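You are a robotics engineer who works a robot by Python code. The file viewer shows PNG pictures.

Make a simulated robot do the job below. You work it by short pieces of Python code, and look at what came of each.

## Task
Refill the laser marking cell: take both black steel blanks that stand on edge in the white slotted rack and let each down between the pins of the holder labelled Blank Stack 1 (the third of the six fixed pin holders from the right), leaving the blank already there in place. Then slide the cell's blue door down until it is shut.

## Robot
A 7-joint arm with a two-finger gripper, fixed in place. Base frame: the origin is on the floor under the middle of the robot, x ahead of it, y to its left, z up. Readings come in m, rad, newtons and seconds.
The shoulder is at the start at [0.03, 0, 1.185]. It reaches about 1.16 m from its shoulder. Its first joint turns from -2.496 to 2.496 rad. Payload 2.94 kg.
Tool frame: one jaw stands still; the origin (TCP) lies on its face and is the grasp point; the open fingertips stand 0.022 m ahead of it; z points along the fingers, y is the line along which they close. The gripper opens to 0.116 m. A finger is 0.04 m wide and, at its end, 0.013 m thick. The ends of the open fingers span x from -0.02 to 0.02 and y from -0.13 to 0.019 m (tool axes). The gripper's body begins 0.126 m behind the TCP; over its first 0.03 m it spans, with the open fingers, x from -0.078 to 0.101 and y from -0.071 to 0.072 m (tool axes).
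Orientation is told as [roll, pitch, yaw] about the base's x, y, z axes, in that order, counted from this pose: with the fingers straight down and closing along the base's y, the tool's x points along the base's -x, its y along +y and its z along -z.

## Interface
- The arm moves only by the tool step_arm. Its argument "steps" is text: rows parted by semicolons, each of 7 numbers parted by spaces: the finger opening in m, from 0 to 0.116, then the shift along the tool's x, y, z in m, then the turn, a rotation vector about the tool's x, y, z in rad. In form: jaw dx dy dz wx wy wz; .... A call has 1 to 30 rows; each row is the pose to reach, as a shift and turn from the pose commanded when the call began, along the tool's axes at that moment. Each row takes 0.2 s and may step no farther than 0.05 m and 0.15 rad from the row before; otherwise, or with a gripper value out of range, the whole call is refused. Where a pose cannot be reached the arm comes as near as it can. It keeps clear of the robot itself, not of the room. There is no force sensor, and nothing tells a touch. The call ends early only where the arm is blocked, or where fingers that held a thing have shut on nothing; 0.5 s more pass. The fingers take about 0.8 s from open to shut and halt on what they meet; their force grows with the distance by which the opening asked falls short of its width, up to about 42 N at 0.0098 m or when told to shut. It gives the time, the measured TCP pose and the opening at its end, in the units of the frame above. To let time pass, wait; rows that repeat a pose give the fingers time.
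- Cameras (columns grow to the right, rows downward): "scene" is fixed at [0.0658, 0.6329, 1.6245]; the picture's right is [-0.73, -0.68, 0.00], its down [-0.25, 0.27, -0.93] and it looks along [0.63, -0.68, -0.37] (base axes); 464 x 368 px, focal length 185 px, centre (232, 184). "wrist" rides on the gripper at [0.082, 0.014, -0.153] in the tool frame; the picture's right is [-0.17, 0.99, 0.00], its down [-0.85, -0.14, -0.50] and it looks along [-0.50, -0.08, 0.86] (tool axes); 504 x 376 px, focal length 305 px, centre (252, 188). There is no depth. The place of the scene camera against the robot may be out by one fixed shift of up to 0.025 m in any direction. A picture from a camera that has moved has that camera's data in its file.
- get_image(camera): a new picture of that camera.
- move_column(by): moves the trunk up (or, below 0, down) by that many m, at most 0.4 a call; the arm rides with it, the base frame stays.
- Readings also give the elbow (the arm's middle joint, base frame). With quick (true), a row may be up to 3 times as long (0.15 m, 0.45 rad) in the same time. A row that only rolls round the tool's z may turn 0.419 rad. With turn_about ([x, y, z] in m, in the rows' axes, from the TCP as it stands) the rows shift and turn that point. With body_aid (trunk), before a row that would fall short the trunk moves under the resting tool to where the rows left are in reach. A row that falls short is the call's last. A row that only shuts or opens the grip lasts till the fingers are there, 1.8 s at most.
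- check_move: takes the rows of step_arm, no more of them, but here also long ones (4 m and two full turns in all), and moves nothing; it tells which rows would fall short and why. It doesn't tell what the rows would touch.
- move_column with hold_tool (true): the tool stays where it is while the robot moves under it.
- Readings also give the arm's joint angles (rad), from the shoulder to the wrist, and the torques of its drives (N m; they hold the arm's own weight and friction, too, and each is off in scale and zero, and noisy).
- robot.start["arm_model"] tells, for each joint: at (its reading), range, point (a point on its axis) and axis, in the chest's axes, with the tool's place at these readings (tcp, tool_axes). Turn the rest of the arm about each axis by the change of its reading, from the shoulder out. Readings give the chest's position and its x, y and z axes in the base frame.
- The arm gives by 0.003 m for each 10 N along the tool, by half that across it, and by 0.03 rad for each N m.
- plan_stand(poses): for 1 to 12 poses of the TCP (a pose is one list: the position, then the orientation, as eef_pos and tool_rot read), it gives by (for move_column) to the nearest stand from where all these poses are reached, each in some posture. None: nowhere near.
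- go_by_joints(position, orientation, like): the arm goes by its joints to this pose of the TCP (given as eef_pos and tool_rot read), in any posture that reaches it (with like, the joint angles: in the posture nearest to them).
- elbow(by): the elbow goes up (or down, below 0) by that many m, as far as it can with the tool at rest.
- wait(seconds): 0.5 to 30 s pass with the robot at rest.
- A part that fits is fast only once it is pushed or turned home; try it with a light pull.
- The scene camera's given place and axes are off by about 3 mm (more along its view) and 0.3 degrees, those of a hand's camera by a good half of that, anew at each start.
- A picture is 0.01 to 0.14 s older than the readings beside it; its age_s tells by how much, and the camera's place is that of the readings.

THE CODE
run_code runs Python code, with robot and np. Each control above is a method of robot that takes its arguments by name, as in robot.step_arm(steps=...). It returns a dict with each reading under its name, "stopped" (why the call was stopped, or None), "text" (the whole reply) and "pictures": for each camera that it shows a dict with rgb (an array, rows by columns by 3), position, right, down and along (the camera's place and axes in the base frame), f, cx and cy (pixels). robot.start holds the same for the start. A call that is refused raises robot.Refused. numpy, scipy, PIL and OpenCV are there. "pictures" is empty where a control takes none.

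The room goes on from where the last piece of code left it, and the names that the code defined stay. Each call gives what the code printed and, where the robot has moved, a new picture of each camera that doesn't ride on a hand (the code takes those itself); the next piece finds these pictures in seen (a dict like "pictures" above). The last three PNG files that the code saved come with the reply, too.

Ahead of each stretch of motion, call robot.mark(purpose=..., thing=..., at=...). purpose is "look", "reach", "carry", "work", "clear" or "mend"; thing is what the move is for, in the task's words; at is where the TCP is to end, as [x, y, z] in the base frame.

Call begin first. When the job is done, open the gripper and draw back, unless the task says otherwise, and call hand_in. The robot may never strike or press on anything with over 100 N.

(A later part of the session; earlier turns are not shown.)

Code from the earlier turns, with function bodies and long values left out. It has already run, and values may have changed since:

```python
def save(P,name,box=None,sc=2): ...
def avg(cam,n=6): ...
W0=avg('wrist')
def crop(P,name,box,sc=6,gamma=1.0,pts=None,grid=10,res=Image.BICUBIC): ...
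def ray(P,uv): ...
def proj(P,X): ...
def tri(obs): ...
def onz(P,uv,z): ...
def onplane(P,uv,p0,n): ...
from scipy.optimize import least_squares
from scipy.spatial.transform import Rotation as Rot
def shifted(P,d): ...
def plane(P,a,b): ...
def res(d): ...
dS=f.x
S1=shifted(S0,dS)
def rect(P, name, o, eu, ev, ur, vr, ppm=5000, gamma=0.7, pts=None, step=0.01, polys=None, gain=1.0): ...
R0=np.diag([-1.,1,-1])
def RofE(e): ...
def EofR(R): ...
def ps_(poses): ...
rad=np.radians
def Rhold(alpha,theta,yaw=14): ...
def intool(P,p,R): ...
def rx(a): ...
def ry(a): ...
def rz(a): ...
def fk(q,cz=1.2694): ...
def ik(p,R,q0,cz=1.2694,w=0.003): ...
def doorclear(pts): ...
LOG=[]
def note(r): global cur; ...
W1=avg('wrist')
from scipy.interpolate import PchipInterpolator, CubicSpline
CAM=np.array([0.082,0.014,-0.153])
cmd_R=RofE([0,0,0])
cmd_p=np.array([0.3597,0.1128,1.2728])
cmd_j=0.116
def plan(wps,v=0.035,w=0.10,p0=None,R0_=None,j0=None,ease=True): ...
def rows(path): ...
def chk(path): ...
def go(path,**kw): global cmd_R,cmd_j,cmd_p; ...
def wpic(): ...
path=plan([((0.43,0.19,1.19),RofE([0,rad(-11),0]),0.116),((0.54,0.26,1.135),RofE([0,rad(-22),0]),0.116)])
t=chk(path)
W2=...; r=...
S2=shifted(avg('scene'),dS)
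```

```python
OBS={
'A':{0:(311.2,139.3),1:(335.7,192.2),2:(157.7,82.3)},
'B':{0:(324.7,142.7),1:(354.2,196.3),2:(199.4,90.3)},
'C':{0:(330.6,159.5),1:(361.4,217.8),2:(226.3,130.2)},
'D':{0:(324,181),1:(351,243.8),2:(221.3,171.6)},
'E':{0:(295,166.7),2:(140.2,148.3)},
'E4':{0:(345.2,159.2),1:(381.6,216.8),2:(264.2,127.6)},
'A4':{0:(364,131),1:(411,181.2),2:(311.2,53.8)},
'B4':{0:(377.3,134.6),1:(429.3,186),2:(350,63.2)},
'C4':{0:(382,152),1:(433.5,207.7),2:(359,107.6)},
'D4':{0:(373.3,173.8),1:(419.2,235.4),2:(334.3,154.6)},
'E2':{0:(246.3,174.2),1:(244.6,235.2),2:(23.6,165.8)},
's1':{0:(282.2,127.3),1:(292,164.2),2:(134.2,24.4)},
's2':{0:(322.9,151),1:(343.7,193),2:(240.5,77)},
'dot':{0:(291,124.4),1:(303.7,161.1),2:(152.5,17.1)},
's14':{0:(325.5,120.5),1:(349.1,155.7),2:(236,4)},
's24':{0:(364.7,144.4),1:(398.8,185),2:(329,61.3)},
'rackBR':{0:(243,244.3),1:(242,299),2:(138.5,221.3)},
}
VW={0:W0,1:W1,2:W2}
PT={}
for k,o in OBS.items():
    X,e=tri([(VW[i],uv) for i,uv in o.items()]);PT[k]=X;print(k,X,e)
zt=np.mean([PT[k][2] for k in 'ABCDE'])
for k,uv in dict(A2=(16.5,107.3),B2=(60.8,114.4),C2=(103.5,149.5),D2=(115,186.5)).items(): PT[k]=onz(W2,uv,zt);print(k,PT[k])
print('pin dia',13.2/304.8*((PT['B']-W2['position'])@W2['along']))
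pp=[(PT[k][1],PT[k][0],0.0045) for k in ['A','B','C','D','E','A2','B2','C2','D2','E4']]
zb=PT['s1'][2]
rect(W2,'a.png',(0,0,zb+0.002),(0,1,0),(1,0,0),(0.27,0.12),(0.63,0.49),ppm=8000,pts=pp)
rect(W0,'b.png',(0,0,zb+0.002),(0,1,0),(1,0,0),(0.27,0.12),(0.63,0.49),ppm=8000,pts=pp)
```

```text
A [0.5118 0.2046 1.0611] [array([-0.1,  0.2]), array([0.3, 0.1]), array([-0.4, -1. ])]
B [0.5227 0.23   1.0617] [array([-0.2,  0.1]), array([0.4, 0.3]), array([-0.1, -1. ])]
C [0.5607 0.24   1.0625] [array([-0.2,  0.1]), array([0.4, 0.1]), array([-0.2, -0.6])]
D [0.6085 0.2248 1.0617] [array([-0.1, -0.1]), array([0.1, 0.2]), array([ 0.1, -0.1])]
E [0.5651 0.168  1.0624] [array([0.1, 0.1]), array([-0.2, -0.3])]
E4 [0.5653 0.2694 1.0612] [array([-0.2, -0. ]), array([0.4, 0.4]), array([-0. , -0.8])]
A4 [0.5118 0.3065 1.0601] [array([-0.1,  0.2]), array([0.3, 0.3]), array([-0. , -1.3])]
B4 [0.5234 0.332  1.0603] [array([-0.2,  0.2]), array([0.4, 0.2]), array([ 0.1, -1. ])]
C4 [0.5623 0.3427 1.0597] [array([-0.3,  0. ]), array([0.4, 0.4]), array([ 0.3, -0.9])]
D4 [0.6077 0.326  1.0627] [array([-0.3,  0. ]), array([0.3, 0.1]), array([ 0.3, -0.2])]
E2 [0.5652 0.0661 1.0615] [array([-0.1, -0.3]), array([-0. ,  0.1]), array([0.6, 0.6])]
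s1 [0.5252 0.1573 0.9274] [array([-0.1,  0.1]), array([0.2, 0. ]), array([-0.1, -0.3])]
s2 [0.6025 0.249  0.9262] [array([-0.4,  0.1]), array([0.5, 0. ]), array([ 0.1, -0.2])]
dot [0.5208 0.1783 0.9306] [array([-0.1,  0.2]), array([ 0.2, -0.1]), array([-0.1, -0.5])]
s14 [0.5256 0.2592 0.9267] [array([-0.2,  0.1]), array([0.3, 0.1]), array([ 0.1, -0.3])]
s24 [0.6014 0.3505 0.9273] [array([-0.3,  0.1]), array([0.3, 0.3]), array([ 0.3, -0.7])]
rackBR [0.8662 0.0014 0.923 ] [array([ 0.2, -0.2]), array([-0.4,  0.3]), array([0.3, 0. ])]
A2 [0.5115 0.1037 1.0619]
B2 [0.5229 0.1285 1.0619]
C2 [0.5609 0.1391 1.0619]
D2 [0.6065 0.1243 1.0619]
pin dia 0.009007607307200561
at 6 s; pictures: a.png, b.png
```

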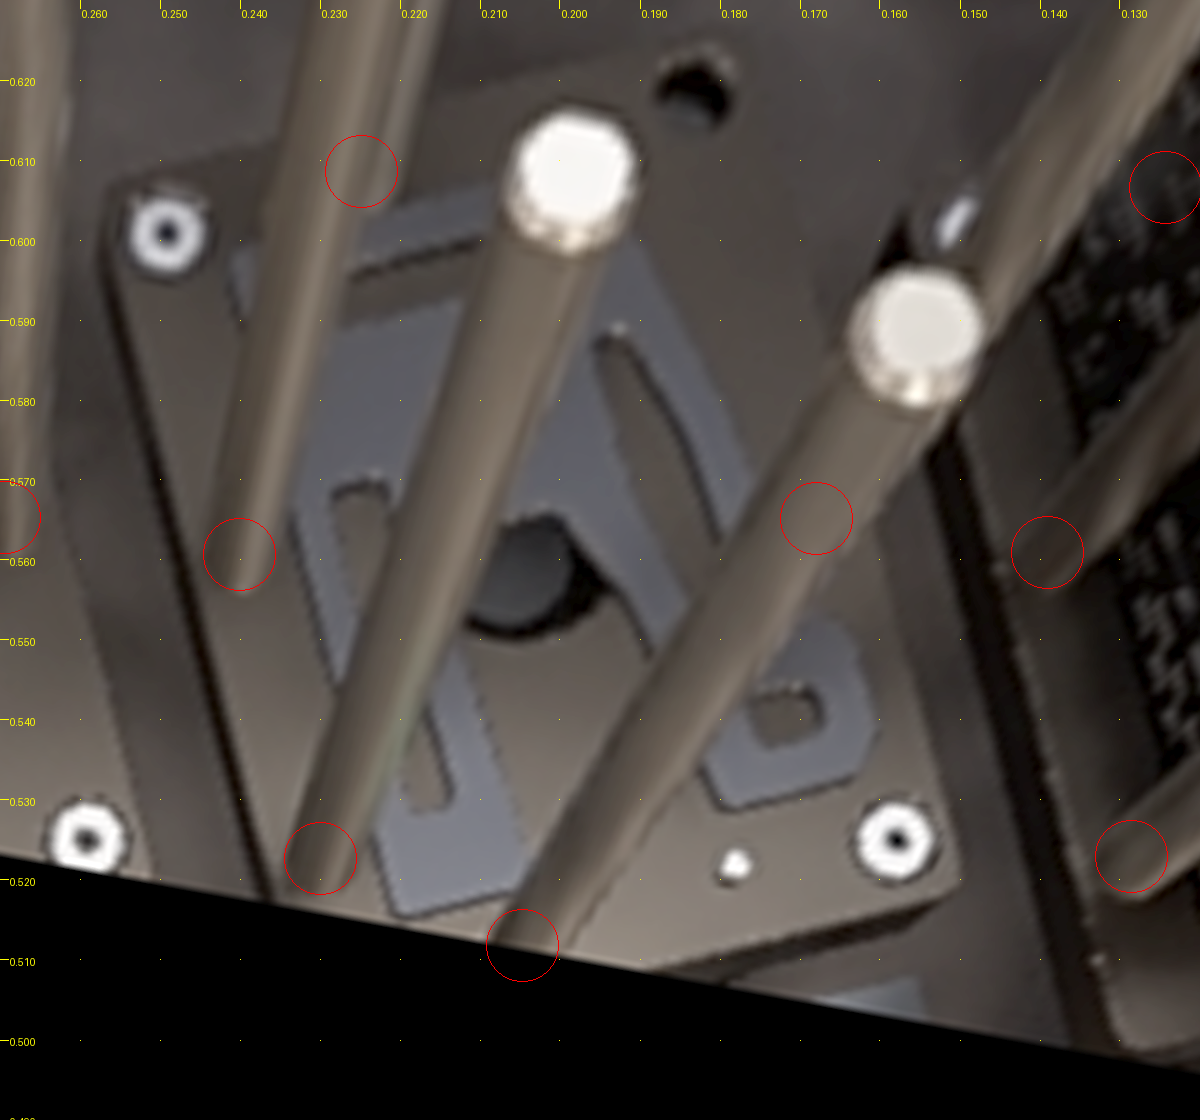

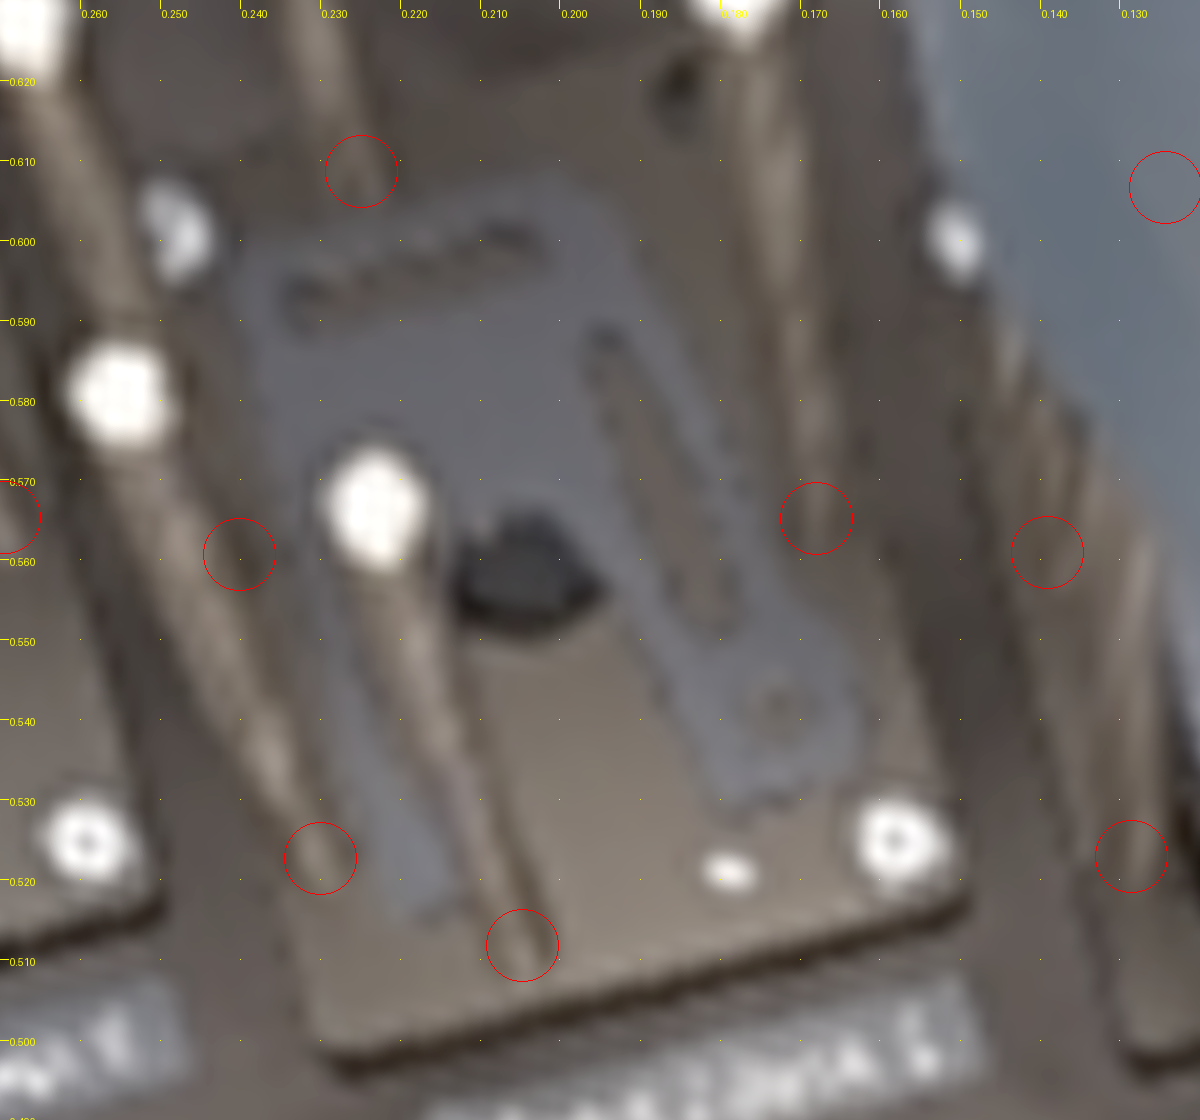

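```python
O=np.array([0.5148,0.2205]);yawH=rad(14.2);eu=np.array([np.cos(yawH),np.sin(yawH)]);ev=np.array([eu[1],-eu[0]])
out=np.array([(0.5148,0.2205),(0.5195,0.2030),(0.5625,0.2145),(0.566,0.200),(0.556,0.1925),(0.529,0.1798),(0.5328,0.163),(0.539,0.160),(0.551,0.1635),(0.555,0.1705),(0.557,0.171),(0.605,0.1925),(0.6085,0.202),(0.598,0.2412)])
BL=np.c_[(out-O)@eu,(out-O)@ev];print(BL.round(4).tolist())
for z in (0.921,0.925):
  for nm,a,b in (('s1',(233.5,167.3),(246.3,206.5)),('mid',(210.8,170.6),(225.8,209.3)),('s2',(188.7,173.6),(207,212))):
    print(z,nm,onz(W2,a,z),onz(W2,b,z))
print(tri([(W0,(319.5,202.5)),(W1,(337.5,252.5)),(S1,(189,255.5))]))
for i,y in enumerate((0.2115,0.1305)):
    rect(W2,'%d.png'%i,(0,y,0),(1,0,0),(0,0,1),(0.74,0.88),(0.99,0.89),ppm=7000,polys=[BL+[0.768,0.906]])
crop(W1,'c.png',(220,235,350,310),9,0.9)
```

```text
[[0.0, 0.0], [0.0003, 0.0181], [0.0448, 0.0175], [0.0446, 0.0324], [0.0331, 0.0373], [0.0038, 0.0429], [0.0033, 0.0602], [0.0086, 0.0646], [0.0211, 0.0641], [0.0267, 0.0583], [0.0288, 0.0583], [0.0806, 0.0493], [0.0863, 0.0409], [0.0857, 0.0003]]
0.921 s1 [0.7586 0.2083 0.921 ] [0.8705 0.2093 0.921 ]
0.921 mid [0.7581 0.1716 0.921 ] [0.8701 0.1703 0.921 ]
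0.921 s2 [0.7572 0.1356 0.921 ] [0.8702 0.134  0.921 ]
0.925 s1 [0.7542 0.2091 0.925 ] [0.8648 0.2101 0.925 ]
0.925 mid [0.7538 0.1729 0.925 ] [0.8644 0.1716 0.925 ]
0.925 s2 [0.7529 0.1373 0.925 ] [0.8645 0.1358 0.925 ]
(array([0.7584, 0.2343, 0.9205]), [array([0.1, 0.3]), array([0.3, 0.7]), array([0.3, 0.4])])
at 6 s; pictures: 0.png, 1.png, c.png
```

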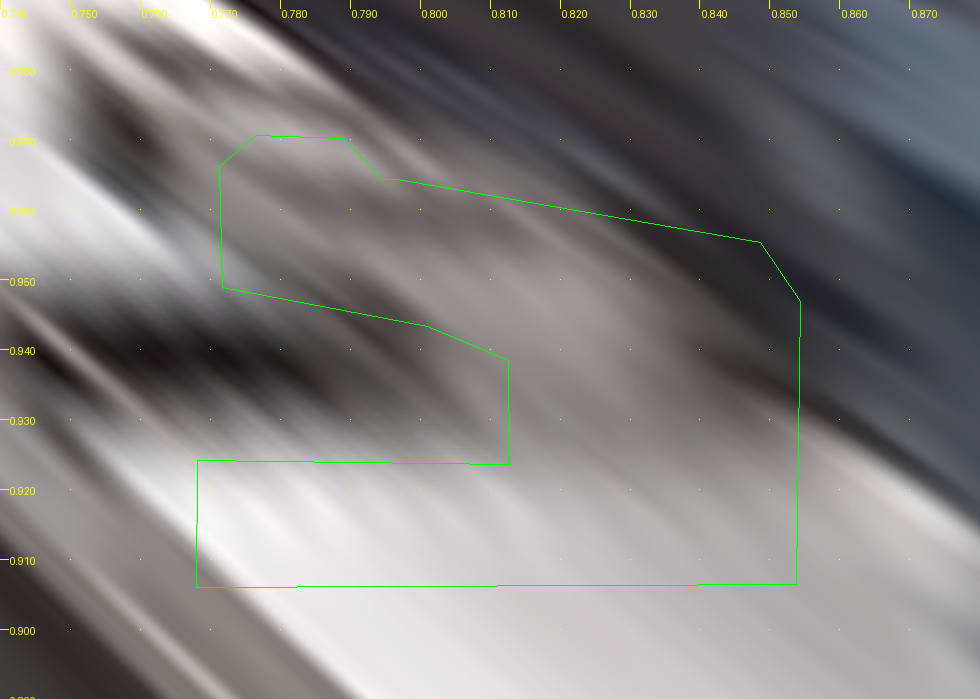

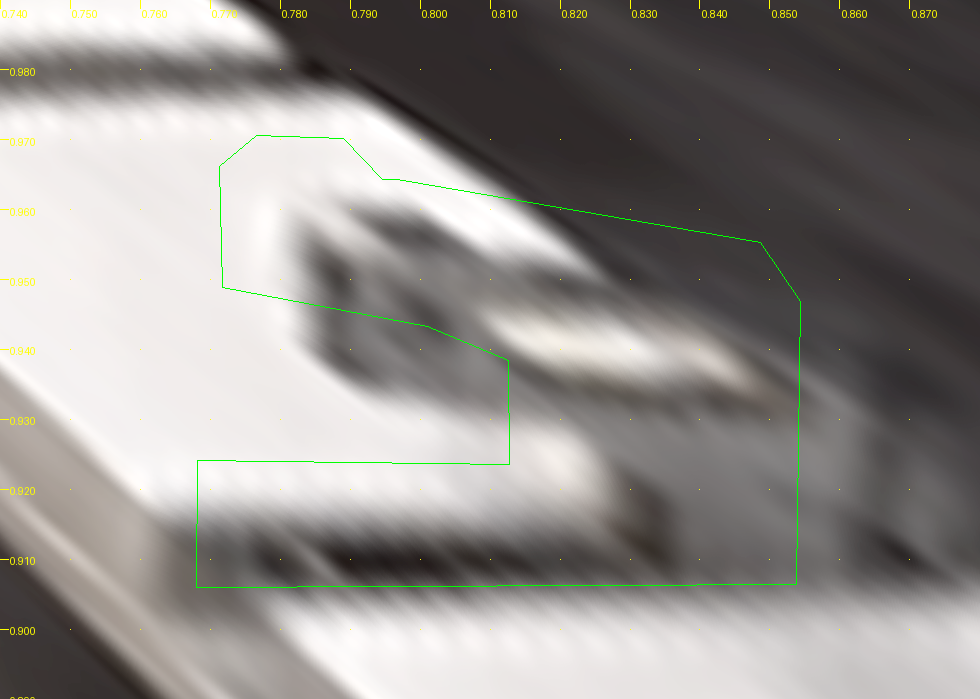

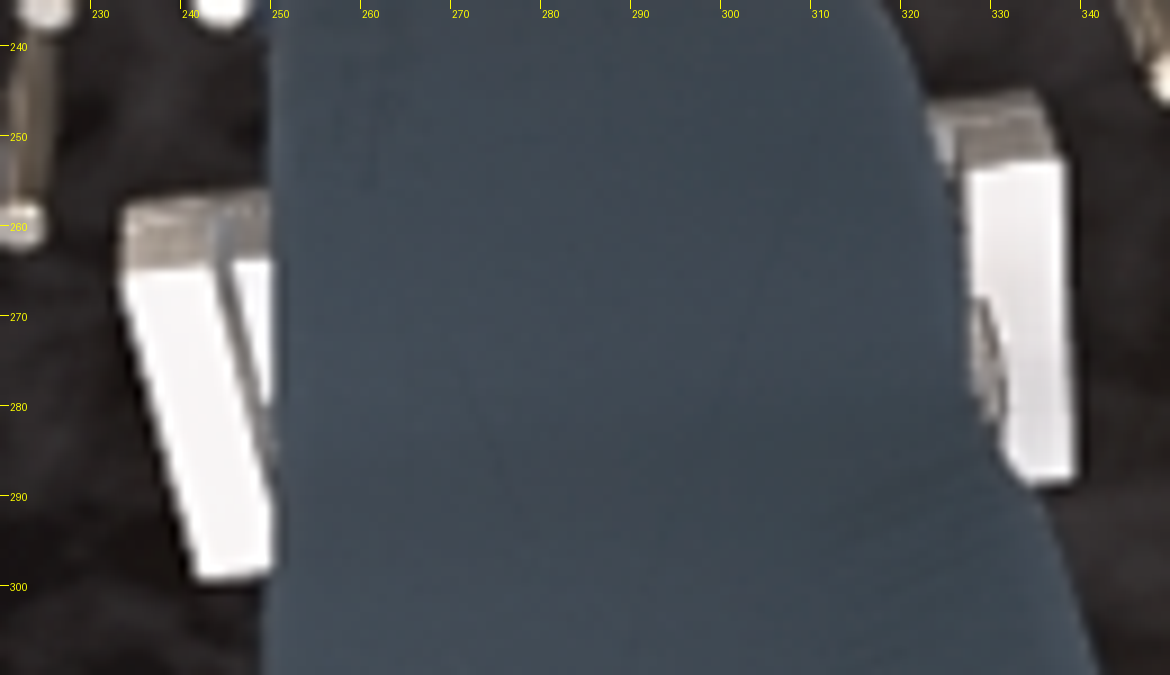

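```python
path=plan([((0.66,0.246,1.112),RofE([0,rad(-25),0]),0.085),((0.755,0.232,1.035),RofE([0,rad(-25),0]),0.052)])
t=chk(path)
if 'would fall short: row' not in t:
    r=go(path);W3=wpic();crop(W3,'a.png',(0,0,504,376),2.5,0.7,grid=20)
    crop(W3,'b.png',(90,50,270,200),7,0.8)
    Wt3=intool(W3,W3['position']-W3['R']@CAM,W3['R'])
    rect(Wt3,'c.png',(0.02,0,0),(0,1,0),(0,0,1),(-0.15,0.05),(-0.13,0.05),ppm=5000)
```

```text
9 rows; every row is in reach ; door clearance 0.137 q end [ 0.03  0.32 -0.27  0.14  0.11  0.39  0.47]
stopped None t 8.4 pos [0.7522, 0.2311, 1.0341] rot [-0.001, -0.435, -0.003] w 0.0519 
 q [0.105, 0.311, -0.326, 0.138, 0.171, 0.387, 0.485] tau [0.09, -15.69, 4.2, -5.64, -0.43, -0.5, -0.14] chest [0.0016, 0.0002, 1.0686]
 cmd [0.755 0.232 1.035] err mm [-2.8 -0.9 -0.9] rot err [-0.001  0.001 -0.003]
noise 3.011921003135147
 tcp from cam - cmd mm [-2.6 -0.8 -3.6]
at 8 s; pictures: scene, a.png, b.png, c.png
```

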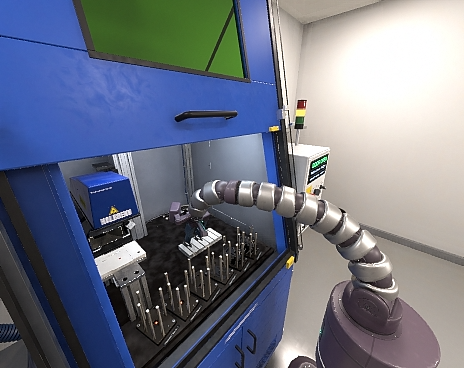

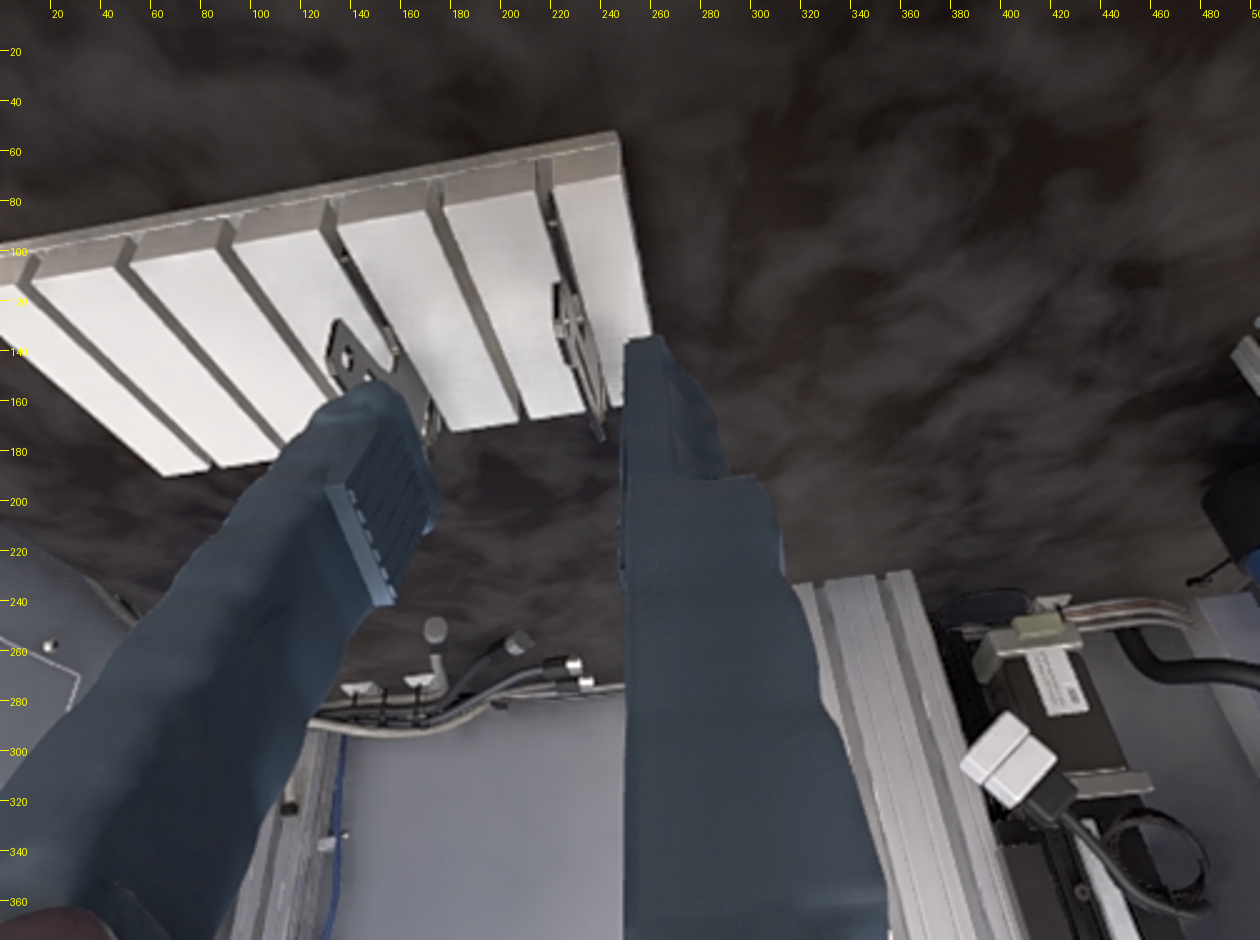

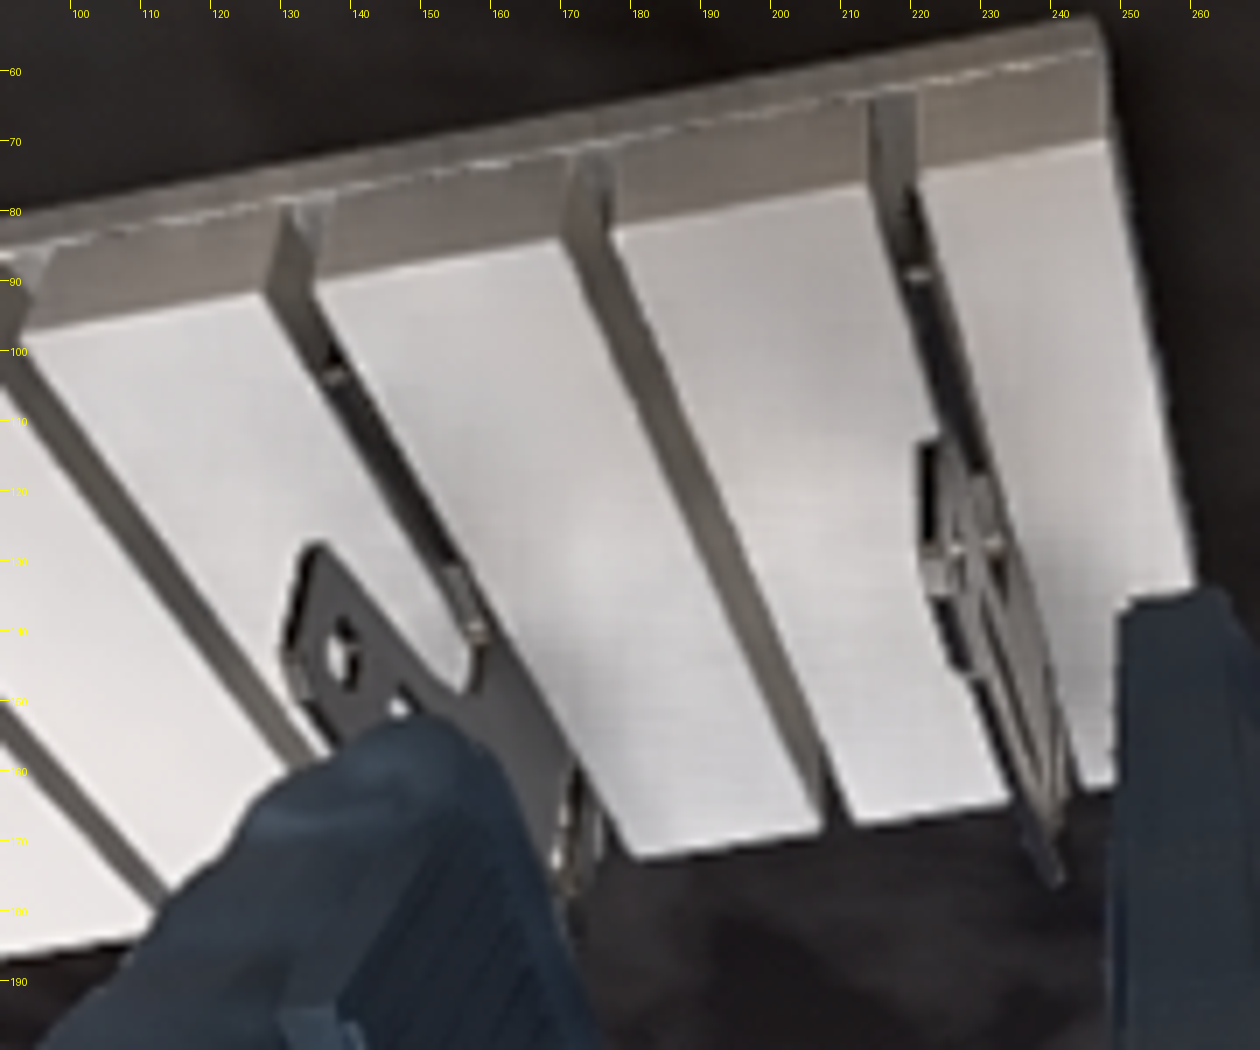

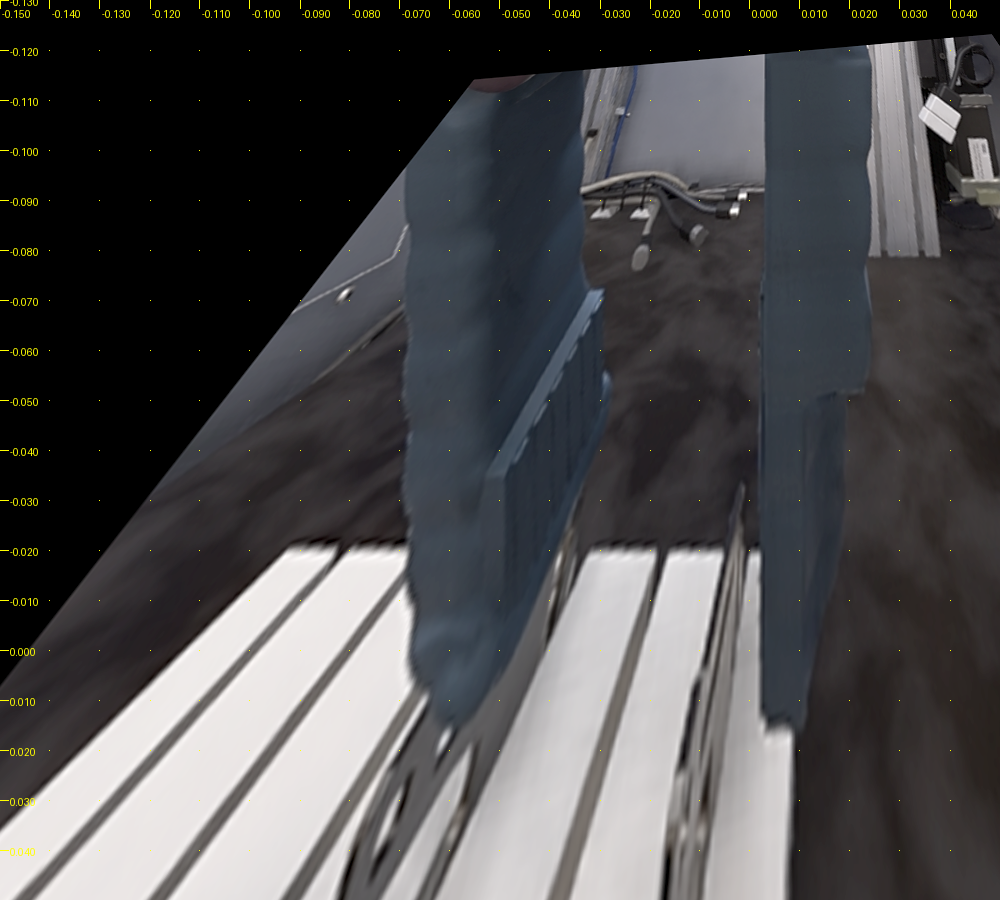

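```python
VW[3]=W3
OBS['rackBR'][3]=(66.3,190.6)
OBS.update({'r1n':{2:(233.5,167.3),3:(217.6,75.4)},'r1f':{2:(246.3,206.5),3:(242.3,163)},
'rmn':{2:(210.8,170.6),3:(173.4,83.3)},'rmf':{2:(225.8,209.3),3:(209.7,168.2)},
'r2n':{2:(188.7,173.6),3:(130.8,91)},'r2f':{2:(208.6,211.9),3:(180.4,172.8)},
'rFL':{0:(319.5,202.5),1:(337.7,252.6),3:(248.3,69.8)}})
for k in ['rackBR','r1n','r1f','rmn','rmf','r2n','r2f','rFL']:
    X,e=tri([(VW[i],uv) for i,uv in OBS[k].items()]);PT[k]=X;print(k,X,e)
b1={3:{5:(222.7,113),6:(222.8,128),7:(224,135.3),8:(227,145.5),11:(240.7,176.5),1:(221,89)},2:{5:(236,186.3),6:(236,195),7:(237,198),11:(243.8,215),1:(234.6,172.4)},1:{5:(329,268.3)}}
b2={3:{5:(134.6,127.5),6:(131.2,142.5),7:(133.3,149.5),1:(137.8,103.3)},2:{5:(190.8,193),6:(190,201.5),7:(191.3,205),1:(191.3,179.5)}}
def rackpose(x):
    Rb=rz(x[4])@rx(x[3])@np.array([[1,0,0],[0,0,1],[0,1,0.]]).T  # columns u,v,n(+y)
    return np.array(x[:3]),Rb
BL3=np.c_[BL,np.zeros(len(BL))]
def fitb(b,y):
    def r(x):
        o,Rb=rackpose(x);X=o+BL3@Rb.T
        return np.r_[np.concatenate([proj(VW[i],X[k])-uv for i,d in b.items() for k,uv in d.items()]),x[4]/0.02]
    f=least_squares(r,[0.77,y,0.905,0,0]);print(f.x,f.fun.round(1));return f.x
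x1=fitb(b1,0.21);x2=fitb(b2,0.136)
print('slot floor',onplane(W3,(217.4,63),PT['r1n'],np.array([1,0,0])),'rack foot',onplane(W3,(217.4,57.5),PT['r1n'],np.array([1,0,0])))
for nm,x in(('a.png',x1),('b.png',x2)):
    o,Rb=rackpose(x);crop(W3,nm,(200,60,260,190) if x is x1 else (115,70,195,190),9,0.8,pts=proj(W3,o+BL3@Rb.T))
for x in (0.78,0.80,0.82,0.835):
    for y in (0.207,0.134):
        for a in range(80,50,-1):
            q,e=ik(np.array([x,y,0.955]),RofE([0,rad(a-90),0]),cur['joint angles'],1.0686,w=0.0005)
            if e<2e-4: print(x,y,'max alpha',a,q.round(2));break
```

```text
rackBR [0.8698 0.0005 0.9198] [array([ 0.2, -0. ]), array([-0.5,  0.2]), array([ 1. , -0.4]), array([-1.2,  0.1])]
r1n [0.7531 0.2103 0.926 ] [array([ 0.7, -0.1]), array([-1.3,  0.2])]
r1f [0.853  0.212  0.9332] [array([ 0.1, -0. ]), array([-0.2,  0.1])]
rmn [0.7552 0.1735 0.9232] [array([ 0.7, -0.3]), array([-1.3,  0.6])]
rmf [0.8663 0.1726 0.923 ] [array([ 0.7, -0.4]), array([-1.2,  0.7])]
r2n [0.7576 0.1363 0.92  ] [array([ 0.5, -0.4]), array([-1. ,  0.7])]
r2f [0.8705 0.138  0.92  ] [array([ 0.5, -0.6]), array([-0.8,  0.9])]
rFL [0.7591 0.2349 0.9176] [array([ 0.1, -0.1]), array([ 0. , -0.1]), array([-0.3,  0.6])]
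[ 0.7688  0.2097  0.9035 -0.0042 -0.0038] [-0.8 -0.4 -0.7 -0.6 -0.2  1.2  0.3  1.5 -0.8 -0.1 -0.6  0.2  0.7 -1.2  1.1 -1.3  0.8  0.1  1.5 -0.2  1.1 -0.7  0.3 -0.4 -0.2]
[0.7694 0.1371 0.9029 0.0057 0.0003] [-0.1 -0.2 -0.4 -0.1 -0.3  1.6 -0.6  0.6  0.8 -1.3  0.8 -1.1  0.4 -0.4  0.6 -1.1  0. ]
slot floor [0.7531 0.2112 0.9094] rack foot [0.7531 0.2113 0.9015]
0.78 0.207 max alpha 78 [-0.28  0.51 -0.01 -0.09 -0.06  0.6   0.28]
0.78 0.134 max alpha 80 [-0.02  0.47 -0.11 -0.04 -0.01  0.56  0.25]
0.8 0.207 max alpha 74 [-0.2   0.5  -0.07 -0.07 -0.08  0.55  0.32]
0.8 0.134 max alpha 77 [-0.07  0.49 -0.08 -0.05 -0.03  0.56  0.23]
0.82 0.207 max alpha 70 [-0.17  0.49 -0.09 -0.05 -0.1   0.51  0.33]
0.82 0.134 max alpha 73 [-0.04  0.48 -0.1  -0.04 -0.05  0.52  0.24]
0.835 0.207 max alpha 67 [-0.15  0.49 -0.1  -0.05 -0.12  0.49  0.35]
0.835 0.134 max alpha 71 [-0.12  0.51 -0.05 -0.07 -0.07  0.53  0.2 ]
at 8 s; pictures: a.png, b.png
```

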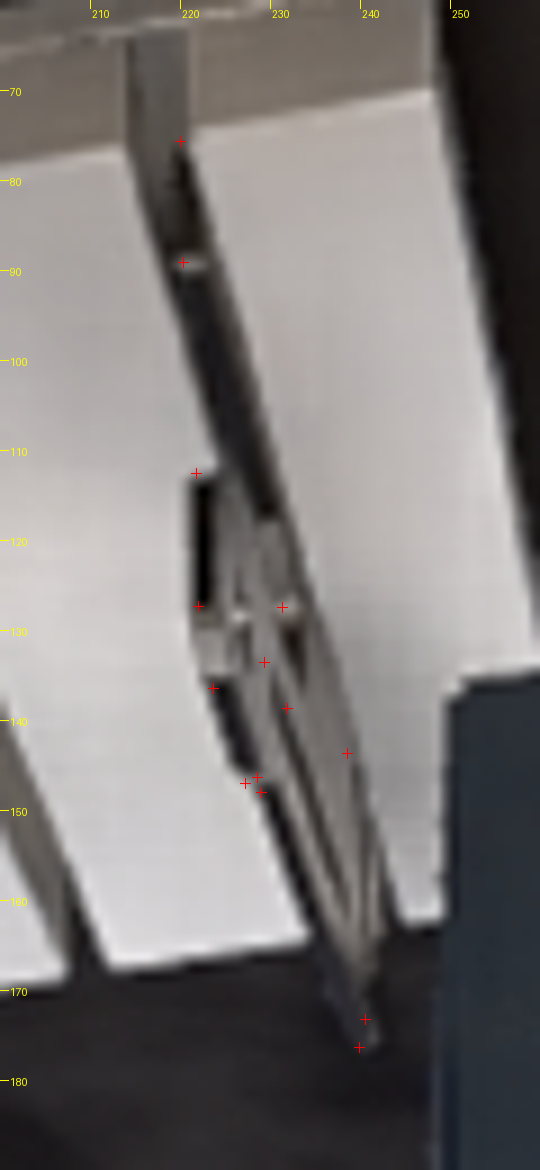

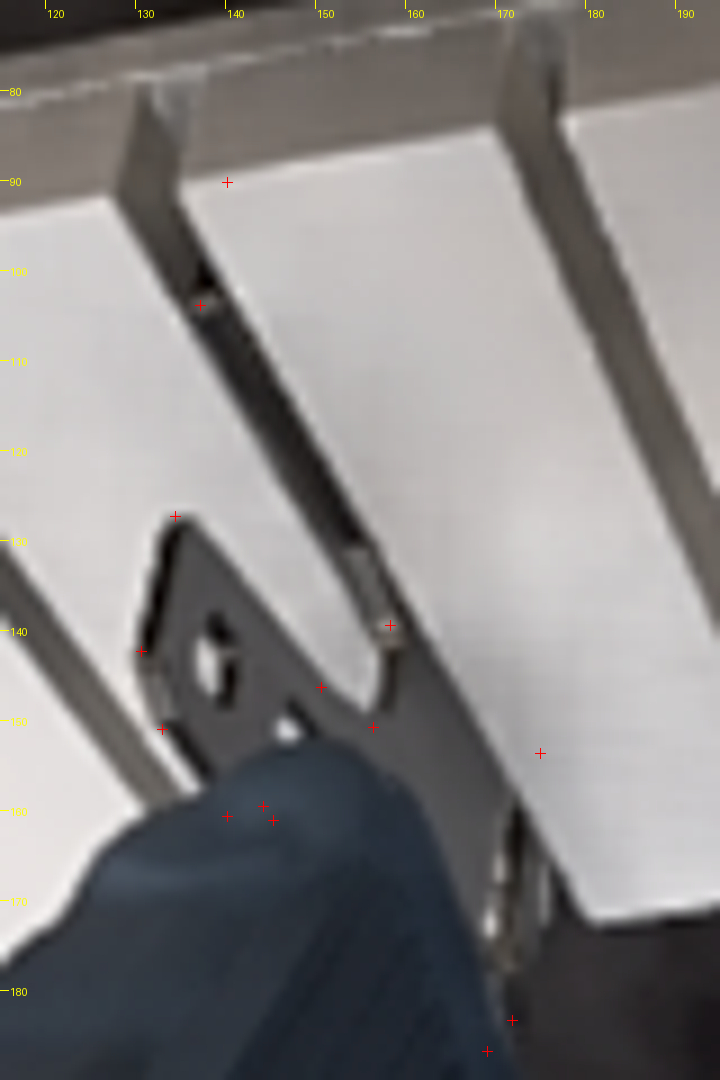

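```python
import os,time;print(os.cpu_count())
from scipy.spatial import cKDTree
def ring(poly,h):
    poly=np.array(poly,float);o=[]
    for a,b in zip(poly,np.roll(poly,-1,0)):
        n=max(1,int(np.ceil(np.linalg.norm(b-a)/h)));o.append(a+(b-a)*np.arange(n)[:,None]/n)
    return np.concatenate(o)
def boxpts(lo,hi,h):
    g=[np.linspace(a,b,max(2,int((b-a)/h)+2)) for a,b in zip(lo,hi)];G=np.stack(np.meshgrid(*g),-1).reshape(-1,3)
    return G[((G==np.array(lo))|(G==np.array(hi))).any(1)]
def grip_pts(op,h=0.003):
    P=[]
    for z in np.arange(0.022,-0.126,-h):
        w=np.interp(z,[-0.126,-0.046,-0.044,-0.02,0.022],[0.021,0.021,0.02,0.02,0.0175]);t=np.interp(z,[-0.126,-0.046,-0.044,-0.01,0.022],[0.024,0.024,0.02,0.019,0.012])
        c=0.006 if z>-0.045 else 0.002
        r=ring([(-w,0),(w,0),(w,max(t-c,0.009)),(w-c,t),(-w+c,t),(-w,max(t-c,0.009))],h);P.append(np.c_[r,np.full(len(r),z)])
    M=[]
    for z in np.arange(0.021,-0.135,-h):
        w=np.interp(z,[-0.13,-0.02,0.021],[0.02,0.02,0.0165]);t=np.interp(z,[-0.13,-0.02,0.012,0.021],[-0.070,-0.070,-0.068,-0.065])
        r=ring([(-w,-0.052),(w,-0.052),(w,t+0.002),(w-0.002,t),(-w+0.002,t),(-w,t+0.002)],h);M.append(np.c_[r,np.full(len(r),z)])
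    M=np.concatenate(M);pv=np.array([0,-0.058,-0.122]);ph=np.arcsin((0.052-op)/0.137)
    M=(M-pv)@rx(-ph).T+pv
    B=[boxpts((-0.03,-0.072,-0.158),(0.03,0.04,-0.125),0.005),boxpts((0.03,-0.003,-0.168),(0.07,0.03,-0.158),0.005),boxpts((0.066,-0.006,-0.18),(0.102,0.034,-0.146),0.005),boxpts((-0.11,0.02,-0.235),(-0.03,0.10,-0.148),0.006),boxpts((-0.045,-0.045,-0.3),(0.045,0.045,-0.16),0.007)]
    return np.concatenate(P+[M]+B)
P3=np.array([PT[k][:2] for k in 'ABCDE'])
PINS=np.concatenate([P3+[0,0.1015*i] for i in (0,-1,1,-2,2,3)]);tree=cKDTree(PINS);ZT=1.062;ZS=0.929
gx=np.arange(0.2,0.9,0.0005);gy=np.arange(-0.2,0.6,0.0005)
DM=tree.query(np.stack(np.meshgrid(gx,gy,indexing='ij'),-1))[0]
def dpin(X): return DM[np.clip(((X[...,0]-0.2)*2000+.5).astype(int),0,len(gx)-1),np.clip(((X[...,1]+0.2)*2000+.5).astype(int),0,len(gy)-1)]
RB0=np.array([[1,0,0],[0,0,1],[0,1,0.]]).T   # blank axes u,v,n in the rack
TH=0.0025
def blank_in_hold(theta,gam,u0,v0,psi=0):
    Rr=rz(yawH+rad(psi))@ry(rad(gam))@rx(rad(90-theta))
    mid=np.r_[O+eu*(0.043+u0)+ev*v0,0]
    o=mid-Rr@np.array([0.043,0,0]);X=o+BL3@(Rr@RB0).T
    o[2]+=ZS-X[:,2].min()
    return o,Rr
def tool_from_blank(o,Rr,alpha,ug,vg,flip=0):
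    Rt=ry(rad(alpha-90))@R0@(rz(np.pi) if flip else np.eye(3))
    return o+Rr@np.array([ug,TH/2*(-1 if flip else 1),vg]),Rr@Rt
BLd=np.c_[ring(BL,0.002),np.zeros(len(ring(BL,0.002)))]
G=np.concatenate([grip_pts(0.009)])
def lift_needed(p,R,G=G,m=0.002):
    X=G@R.T+p;k=dpin(X)<0.0045+m
    return max(0,ZT+m-X[k,2].min()) if k.any() else 0
def vtop(u): return np.interp(u,[0,0.0086,0.0211,0.0288,0.0806,0.0863],[0.06,0.0646,0.0641,0.0583,0.0493,0.041])
t0=time.time();RES=[]
for theta in range(20,96,5):
  for gam in (-20,-10,0,10,20):
    for v0 in (0.002,0.008,0.014):
      o,Rr=blank_in_hold(theta,gam,0,v0)
      cb=dpin(o+BLd@(Rr@RB0).T).min()-0.0045
      if cb<0.0005: continue
      com=(o+Rr@RB0@np.array([0.047,0.028,0]))[2]-ZS
      for flip in (0,1):
        for ug in np.arange(0.005,0.08,0.01):
          amax=78-(ug-0.011)*200-2
          for alpha in (55,(55+amax)/2,amax):
            p,R=tool_from_blank(o,Rr,alpha,ug,vtop(ug)-0.007,flip)
            h=lift_needed(p,R);RES.append((flip,theta,gam,v0,ug,alpha,h,h+com,cb))
RES=np.array(RES);print(time.time()-t0)
for flip in (0,1):
  for v0 in (0.002,0.008,0.014):
    a=RES[(RES[:,0]==flip)&(RES[:,3]==v0)];print(a[np.argsort(a[:,7])[:6]])
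```

```text
2
1.0758655071258545
[[ 0.     75.     10.      0.002   0.025  55.      0.0579  0.0909  0.0009]
 [ 0.     75.     10.      0.002   0.025  64.1     0.0592  0.0923  0.0009]
 [ 0.     75.     10.      0.002   0.015  75.2     0.0598  0.0928  0.0009]
 [ 0.     75.     10.      0.002   0.015  55.      0.0672  0.1003  0.0009]
 [ 0.     75.     10.      0.002   0.015  65.1     0.068   0.101   0.0009]
 [ 0.     70.      0.      0.002   0.025  64.1     0.0765  0.1029  0.0017]]
[[ 0.     80.      0.      0.008   0.035  71.2     0.0664  0.0939  0.0024]
 [ 0.     80.      0.      0.008   0.035  63.1     0.0667  0.0943  0.0024]
 [ 0.     80.      0.      0.008   0.045  55.      0.0711  0.0987  0.0024]
 [ 0.     80.      0.      0.008   0.045  62.1     0.0712  0.0988  0.0024]
 [ 0.     75.      0.      0.008   0.025  64.1     0.0741  0.1011  0.0011]
 [ 0.     85.     20.      0.008   0.005  55.      0.0626  0.1018  0.002 ]]
[[ 0.     85.      0.      0.014   0.035  71.2     0.0623  0.0901  0.001 ]
 [ 0.     85.      0.      0.014   0.035  63.1     0.0664  0.0943  0.001 ]
 [ 0.     85.      0.      0.014   0.045  69.2     0.067   0.0949  0.001 ]
 [ 0.     85.      0.      0.014   0.045  55.      0.067   0.0949  0.001 ]
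 [ 0.     85.      0.      0.014   0.045  62.1     0.0671  0.095   0.001 ]
 [ 0.     80.      0.      0.014   0.025  64.1     0.0714  0.099   0.0011]]
[[  1.      60.       0.       0.002    0.025   64.1      0.0688   0.093    0.0012]
 [  1.      65.       0.       0.002    0.035   71.2      0.0722   0.0976   0.0011]
 [  1.      60.       0.       0.002    0.025   55.       0.0756   0.0999   0.0012]
 [  1.      60.     -10.       0.002    0.035   71.2      0.0687   0.1008   0.0019]
 [  1.      60.       0.       0.002    0.025   73.2      0.0783   0.1025   0.0012]
 [  1.      50.       0.       0.002    0.015   65.1      0.0811   0.1026   0.0011]]
[[ 1.     70.      0.      0.008   0.045  69.2     0.0623  0.0886  0.0012]
 [ 1.     70.      0.      0.008   0.045  62.1     0.0647  0.091   0.0012]
 [ 1.     65.      0.      0.008   0.025  64.1     0.07    0.0953  0.0012]
 [ 1.     70.      0.      0.008   0.035  71.2     0.07    0.0963  0.0012]
 [ 1.     70.      0.      0.008   0.045  55.      0.0707  0.097   0.0012]
 [ 1.     65.      0.      0.008   0.025  55.      0.0745  0.0999  0.0012]]
[[ 1.     75.      0.      0.014   0.045  69.2     0.0602  0.0872  0.0013]
 [ 1.     55.     10.      0.014   0.005  55.      0.0591  0.0882  0.001 ]
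 [ 1.     75.      0.      0.014   0.045  62.1     0.066   0.093   0.0013]
 [ 1.     70.      0.      0.014   0.025  64.1     0.0672  0.0935  0.0013]
 [ 1.     60.     10.      0.014   0.005  66.1     0.064   0.0943  0.0006]
 [ 1.     75.      0.      0.014   0.025  73.2     0.068   0.0951  0.0013]]
at 8 s; pictures: none, as the robot has not moved
```

```python
rng=np.random.default_rng(0);t0=time.time();RES=[]
while time.time()-t0<40:
    theta,gam,v0,u0,psi=rng.uniform([0,-45,0,-0.012,-10],[88,60,0.02,0.012,10])
    o,Rr=blank_in_hold(theta,gam,u0,v0,psi)
    cb=dpin(o+BLd@(Rr@RB0).T).min()-0.0045
    if cb<0.001: continue
    com=(o+Rr@RB0@np.array([0.047,0.028,0]))[2]-ZS
    for _ in range(12):
        flip=rng.integers(2);ug=rng.uniform(0,0.085);alpha=rng.uniform(53,78-(ug-0.011)*200-1)
        p,R=tool_from_blank(o,Rr,alpha,ug,vtop(ug)-0.007,flip)
        h=lift_needed(p,R);RES.append((flip,theta,gam,v0,u0,psi,ug,alpha,h,h+com,cb))
RES=np.array(RES);print(len(RES))
for flip in (0,1):
  for th in (88,65,40,20):
    a=RES[(RES[:,0]==flip)&(RES[:,1]<th)];print(a[np.argsort(a[:,9])[:3]])
# edge grasp: tool y = +u, fixed finger on the base edge
Ge=grip_pts(0.094)
for pit in (0,5,9,13):
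  for vc in (0.043,0.047,0.05,0.055):
    R=rz(yawH)@ry(rad(-pit))@rz(-np.pi/2)@R0
    p=np.r_[O+eu*0.0863+ev*vc,ZS+0.001]-R[:,2]*0.02
    print(pit,vc,round(lift_needed(p,R,Ge),4),ik(p,R,cur['joint angles'],1.0686))
```

```text
221856
[[ 0.     50.8565 59.6817  0.0085 -0.0037  8.0668  0.0219 74.0074  0.      0.0443  0.0025]
 [ 0.     52.1363 56.7674  0.0152  0.0034  7.9758  0.0313 69.6633  0.      0.0444  0.0025]
 [ 0.     52.4507 58.7415  0.0198  0.0068  2.3605  0.0552 66.3556  0.      0.0445  0.0081]]
[[ 0.     50.8565 59.6817  0.0085 -0.0037  8.0668  0.0219 74.0074  0.      0.0443  0.0025]
 [ 0.     52.1363 56.7674  0.0152  0.0034  7.9758  0.0313 69.6633  0.      0.0444  0.0025]
 [ 0.     52.4507 58.7415  0.0198  0.0068  2.3605  0.0552 66.3556  0.      0.0445  0.0081]]
[[ 0.     38.2743 50.5909  0.0004  0.0116  7.9837  0.0167 67.5128  0.0541  0.0949  0.0018]
 [ 0.     38.2743 50.5909  0.0004  0.0116  7.9837  0.0176 68.6296  0.0541  0.095   0.0018]
 [ 0.     34.5605 39.9551  0.0015 -0.0109 -3.1307  0.0011 53.9079  0.0594  0.0963  0.003 ]]
[[ 0.     17.3169 57.3546  0.0146 -0.0083 -3.8073  0.0014 75.2329  0.0739  0.111   0.0028]
 [ 0.      9.2599 58.691   0.0117 -0.0059 -0.2218  0.0001 75.7645  0.0758  0.1112  0.0015]
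 [ 0.     17.6285 54.6401  0.0153 -0.0027 -9.938   0.0023 75.9161  0.0751  0.1115  0.0031]]
[[  1.      67.2389 -13.1751   0.019   -0.0077   7.1721   0.0001  54.6896   0.       0.0359   0.005 ]
 [  1.      62.2292  20.1158   0.0086  -0.0019  -9.2656   0.0055  64.2077   0.       0.0363   0.0039]
 [  1.      35.719  -28.4253   0.0149  -0.0029  -9.5523   0.0008  57.8167   0.       0.0367   0.0012]]
[[  1.      62.2292  20.1158   0.0086  -0.0019  -9.2656   0.0055  64.2077   0.       0.0363   0.0039]
 [  1.      35.719  -28.4253   0.0149  -0.0029  -9.5523   0.0008  57.8167   0.       0.0367   0.0012]
 [  1.      50.418  -20.9136   0.0183   0.0011  -6.6726   0.0043  63.9062   0.       0.0369   0.0045]]
[[  1.      35.719  -28.4253   0.0149  -0.0029  -9.5523   0.0008  57.8167   0.       0.0367   0.0012]
 [  1.      36.1565  59.1147   0.0064   0.0055   9.7867   0.0194  74.7167   0.       0.0416   0.001 ]
 [  1.      37.2481  58.6043   0.0056   0.0049   8.1935   0.0169  73.5926   0.       0.0418   0.0011]]
[[ 1.     16.3822 44.5147  0.0001 -0.0098 -0.8557  0.0014 55.4652  0.0667  0.0995  0.0021]
 [ 1.     19.3529 43.6872  0.0027 -0.0112 -2.1258  0.005  61.5177  0.0701  0.1035  0.0014]
 [ 1.     10.6448 50.3703  0.015  -0.0114 -5.4536  0.0019 71.9756  0.071   0.1041  0.0021]]
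0 0.043 0.13 (array([ 0.0178,  0.2929, -0.2618,  0.2202,  0.3352,  0.4421,  1.6392]), np.float64(5.06575507332141e-05))
0 0.047 0.0072 (array([ 0.0229,  0.2924, -0.261 ,  0.221 ,  0.3349,  0.4416,  1.632 ]), np.float64(5.0220096846953705e-05))
0 0.05 0.0072 (array([ 0.0266,  0.2922, -0.2604,  0.2216,  0.3346,  0.4412,  1.6266]), np.float64(4.990004111035702e-05))
0 0.055 0.0072 (array([ 0.0329,  0.2917, -0.2593,  0.2225,  0.3339,  0.4407,  1.6176]), np.float64(4.936337160466951e-05))
5 0.043 0.1295 (array([ 0.0302,  0.2574, -0.2968,  0.2693,  0.4384,  0.3813,  1.5776]), np.float64(4.76607186401216e-05))
5 0.047 0 (array([ 0.0349,  0.2571, -0.2955,  0.2702,  0.438 ,  0.3807,  1.5698]), np.float64(4.720842260474174e-05))
5 0.05 0 (array([ 0.0385,  0.2569, -0.2945,  0.2708,  0.4376,  0.3803,  1.564 ]), np.float64(4.687335016926789e-05))
5 0.055 0 (array([ 0.0444,  0.2565, -0.2928,  0.2718,  0.4369,  0.3797,  1.5545]), np.float64(4.63174006708131e-05))
9 0.043 0.1291 (array([ 0.0183,  0.2326, -0.3137,  0.3079,  0.5225,  0.3343,  1.5147]), np.float64(4.592366480284242e-05))
9 0.047 0.002 (array([ 0.0228,  0.2324, -0.3119,  0.3088,  0.522 ,  0.3338,  1.5065]), np.float64(4.546223857223407e-05))
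9 0.05 0.002 (array([ 0.0262,  0.2322, -0.3106,  0.3094,  0.5215,  0.3333,  1.5004]), np.float64(4.511888797095095e-05))
9 0.055 0 (array([ 0.0319,  0.232 , -0.3084,  0.3104,  0.5205,  0.3327,  1.4903]), np.float64(4.455612399273346e-05))
13 0.043 0.1317 (array([-0.0128,  0.2119, -0.3184,  0.3461,  0.6031,  0.2878,  1.4419]), np.float64(4.507586817909063e-05))
13 0.047 0.0078 (array([-0.0085,  0.2117, -0.3161,  0.347 ,  0.6023,  0.2872,  1.4332]), np.float64(4.46191407457205e-05))
13 0.05 0.0067 (array([-0.0052,  0.2116, -0.3143,  0.3477,  0.6015,  0.2867,  1.4267]), np.float64(4.428266614010926e-05))
13 0.055 0.0089 (array([ 0.0004,  0.2115, -0.3114,  0.3487,  0.6002,  0.286 ,  1.4161]), np.float64(4.372675391904167e-05))
at 8 s; pictures: none, as the robot has not moved
```

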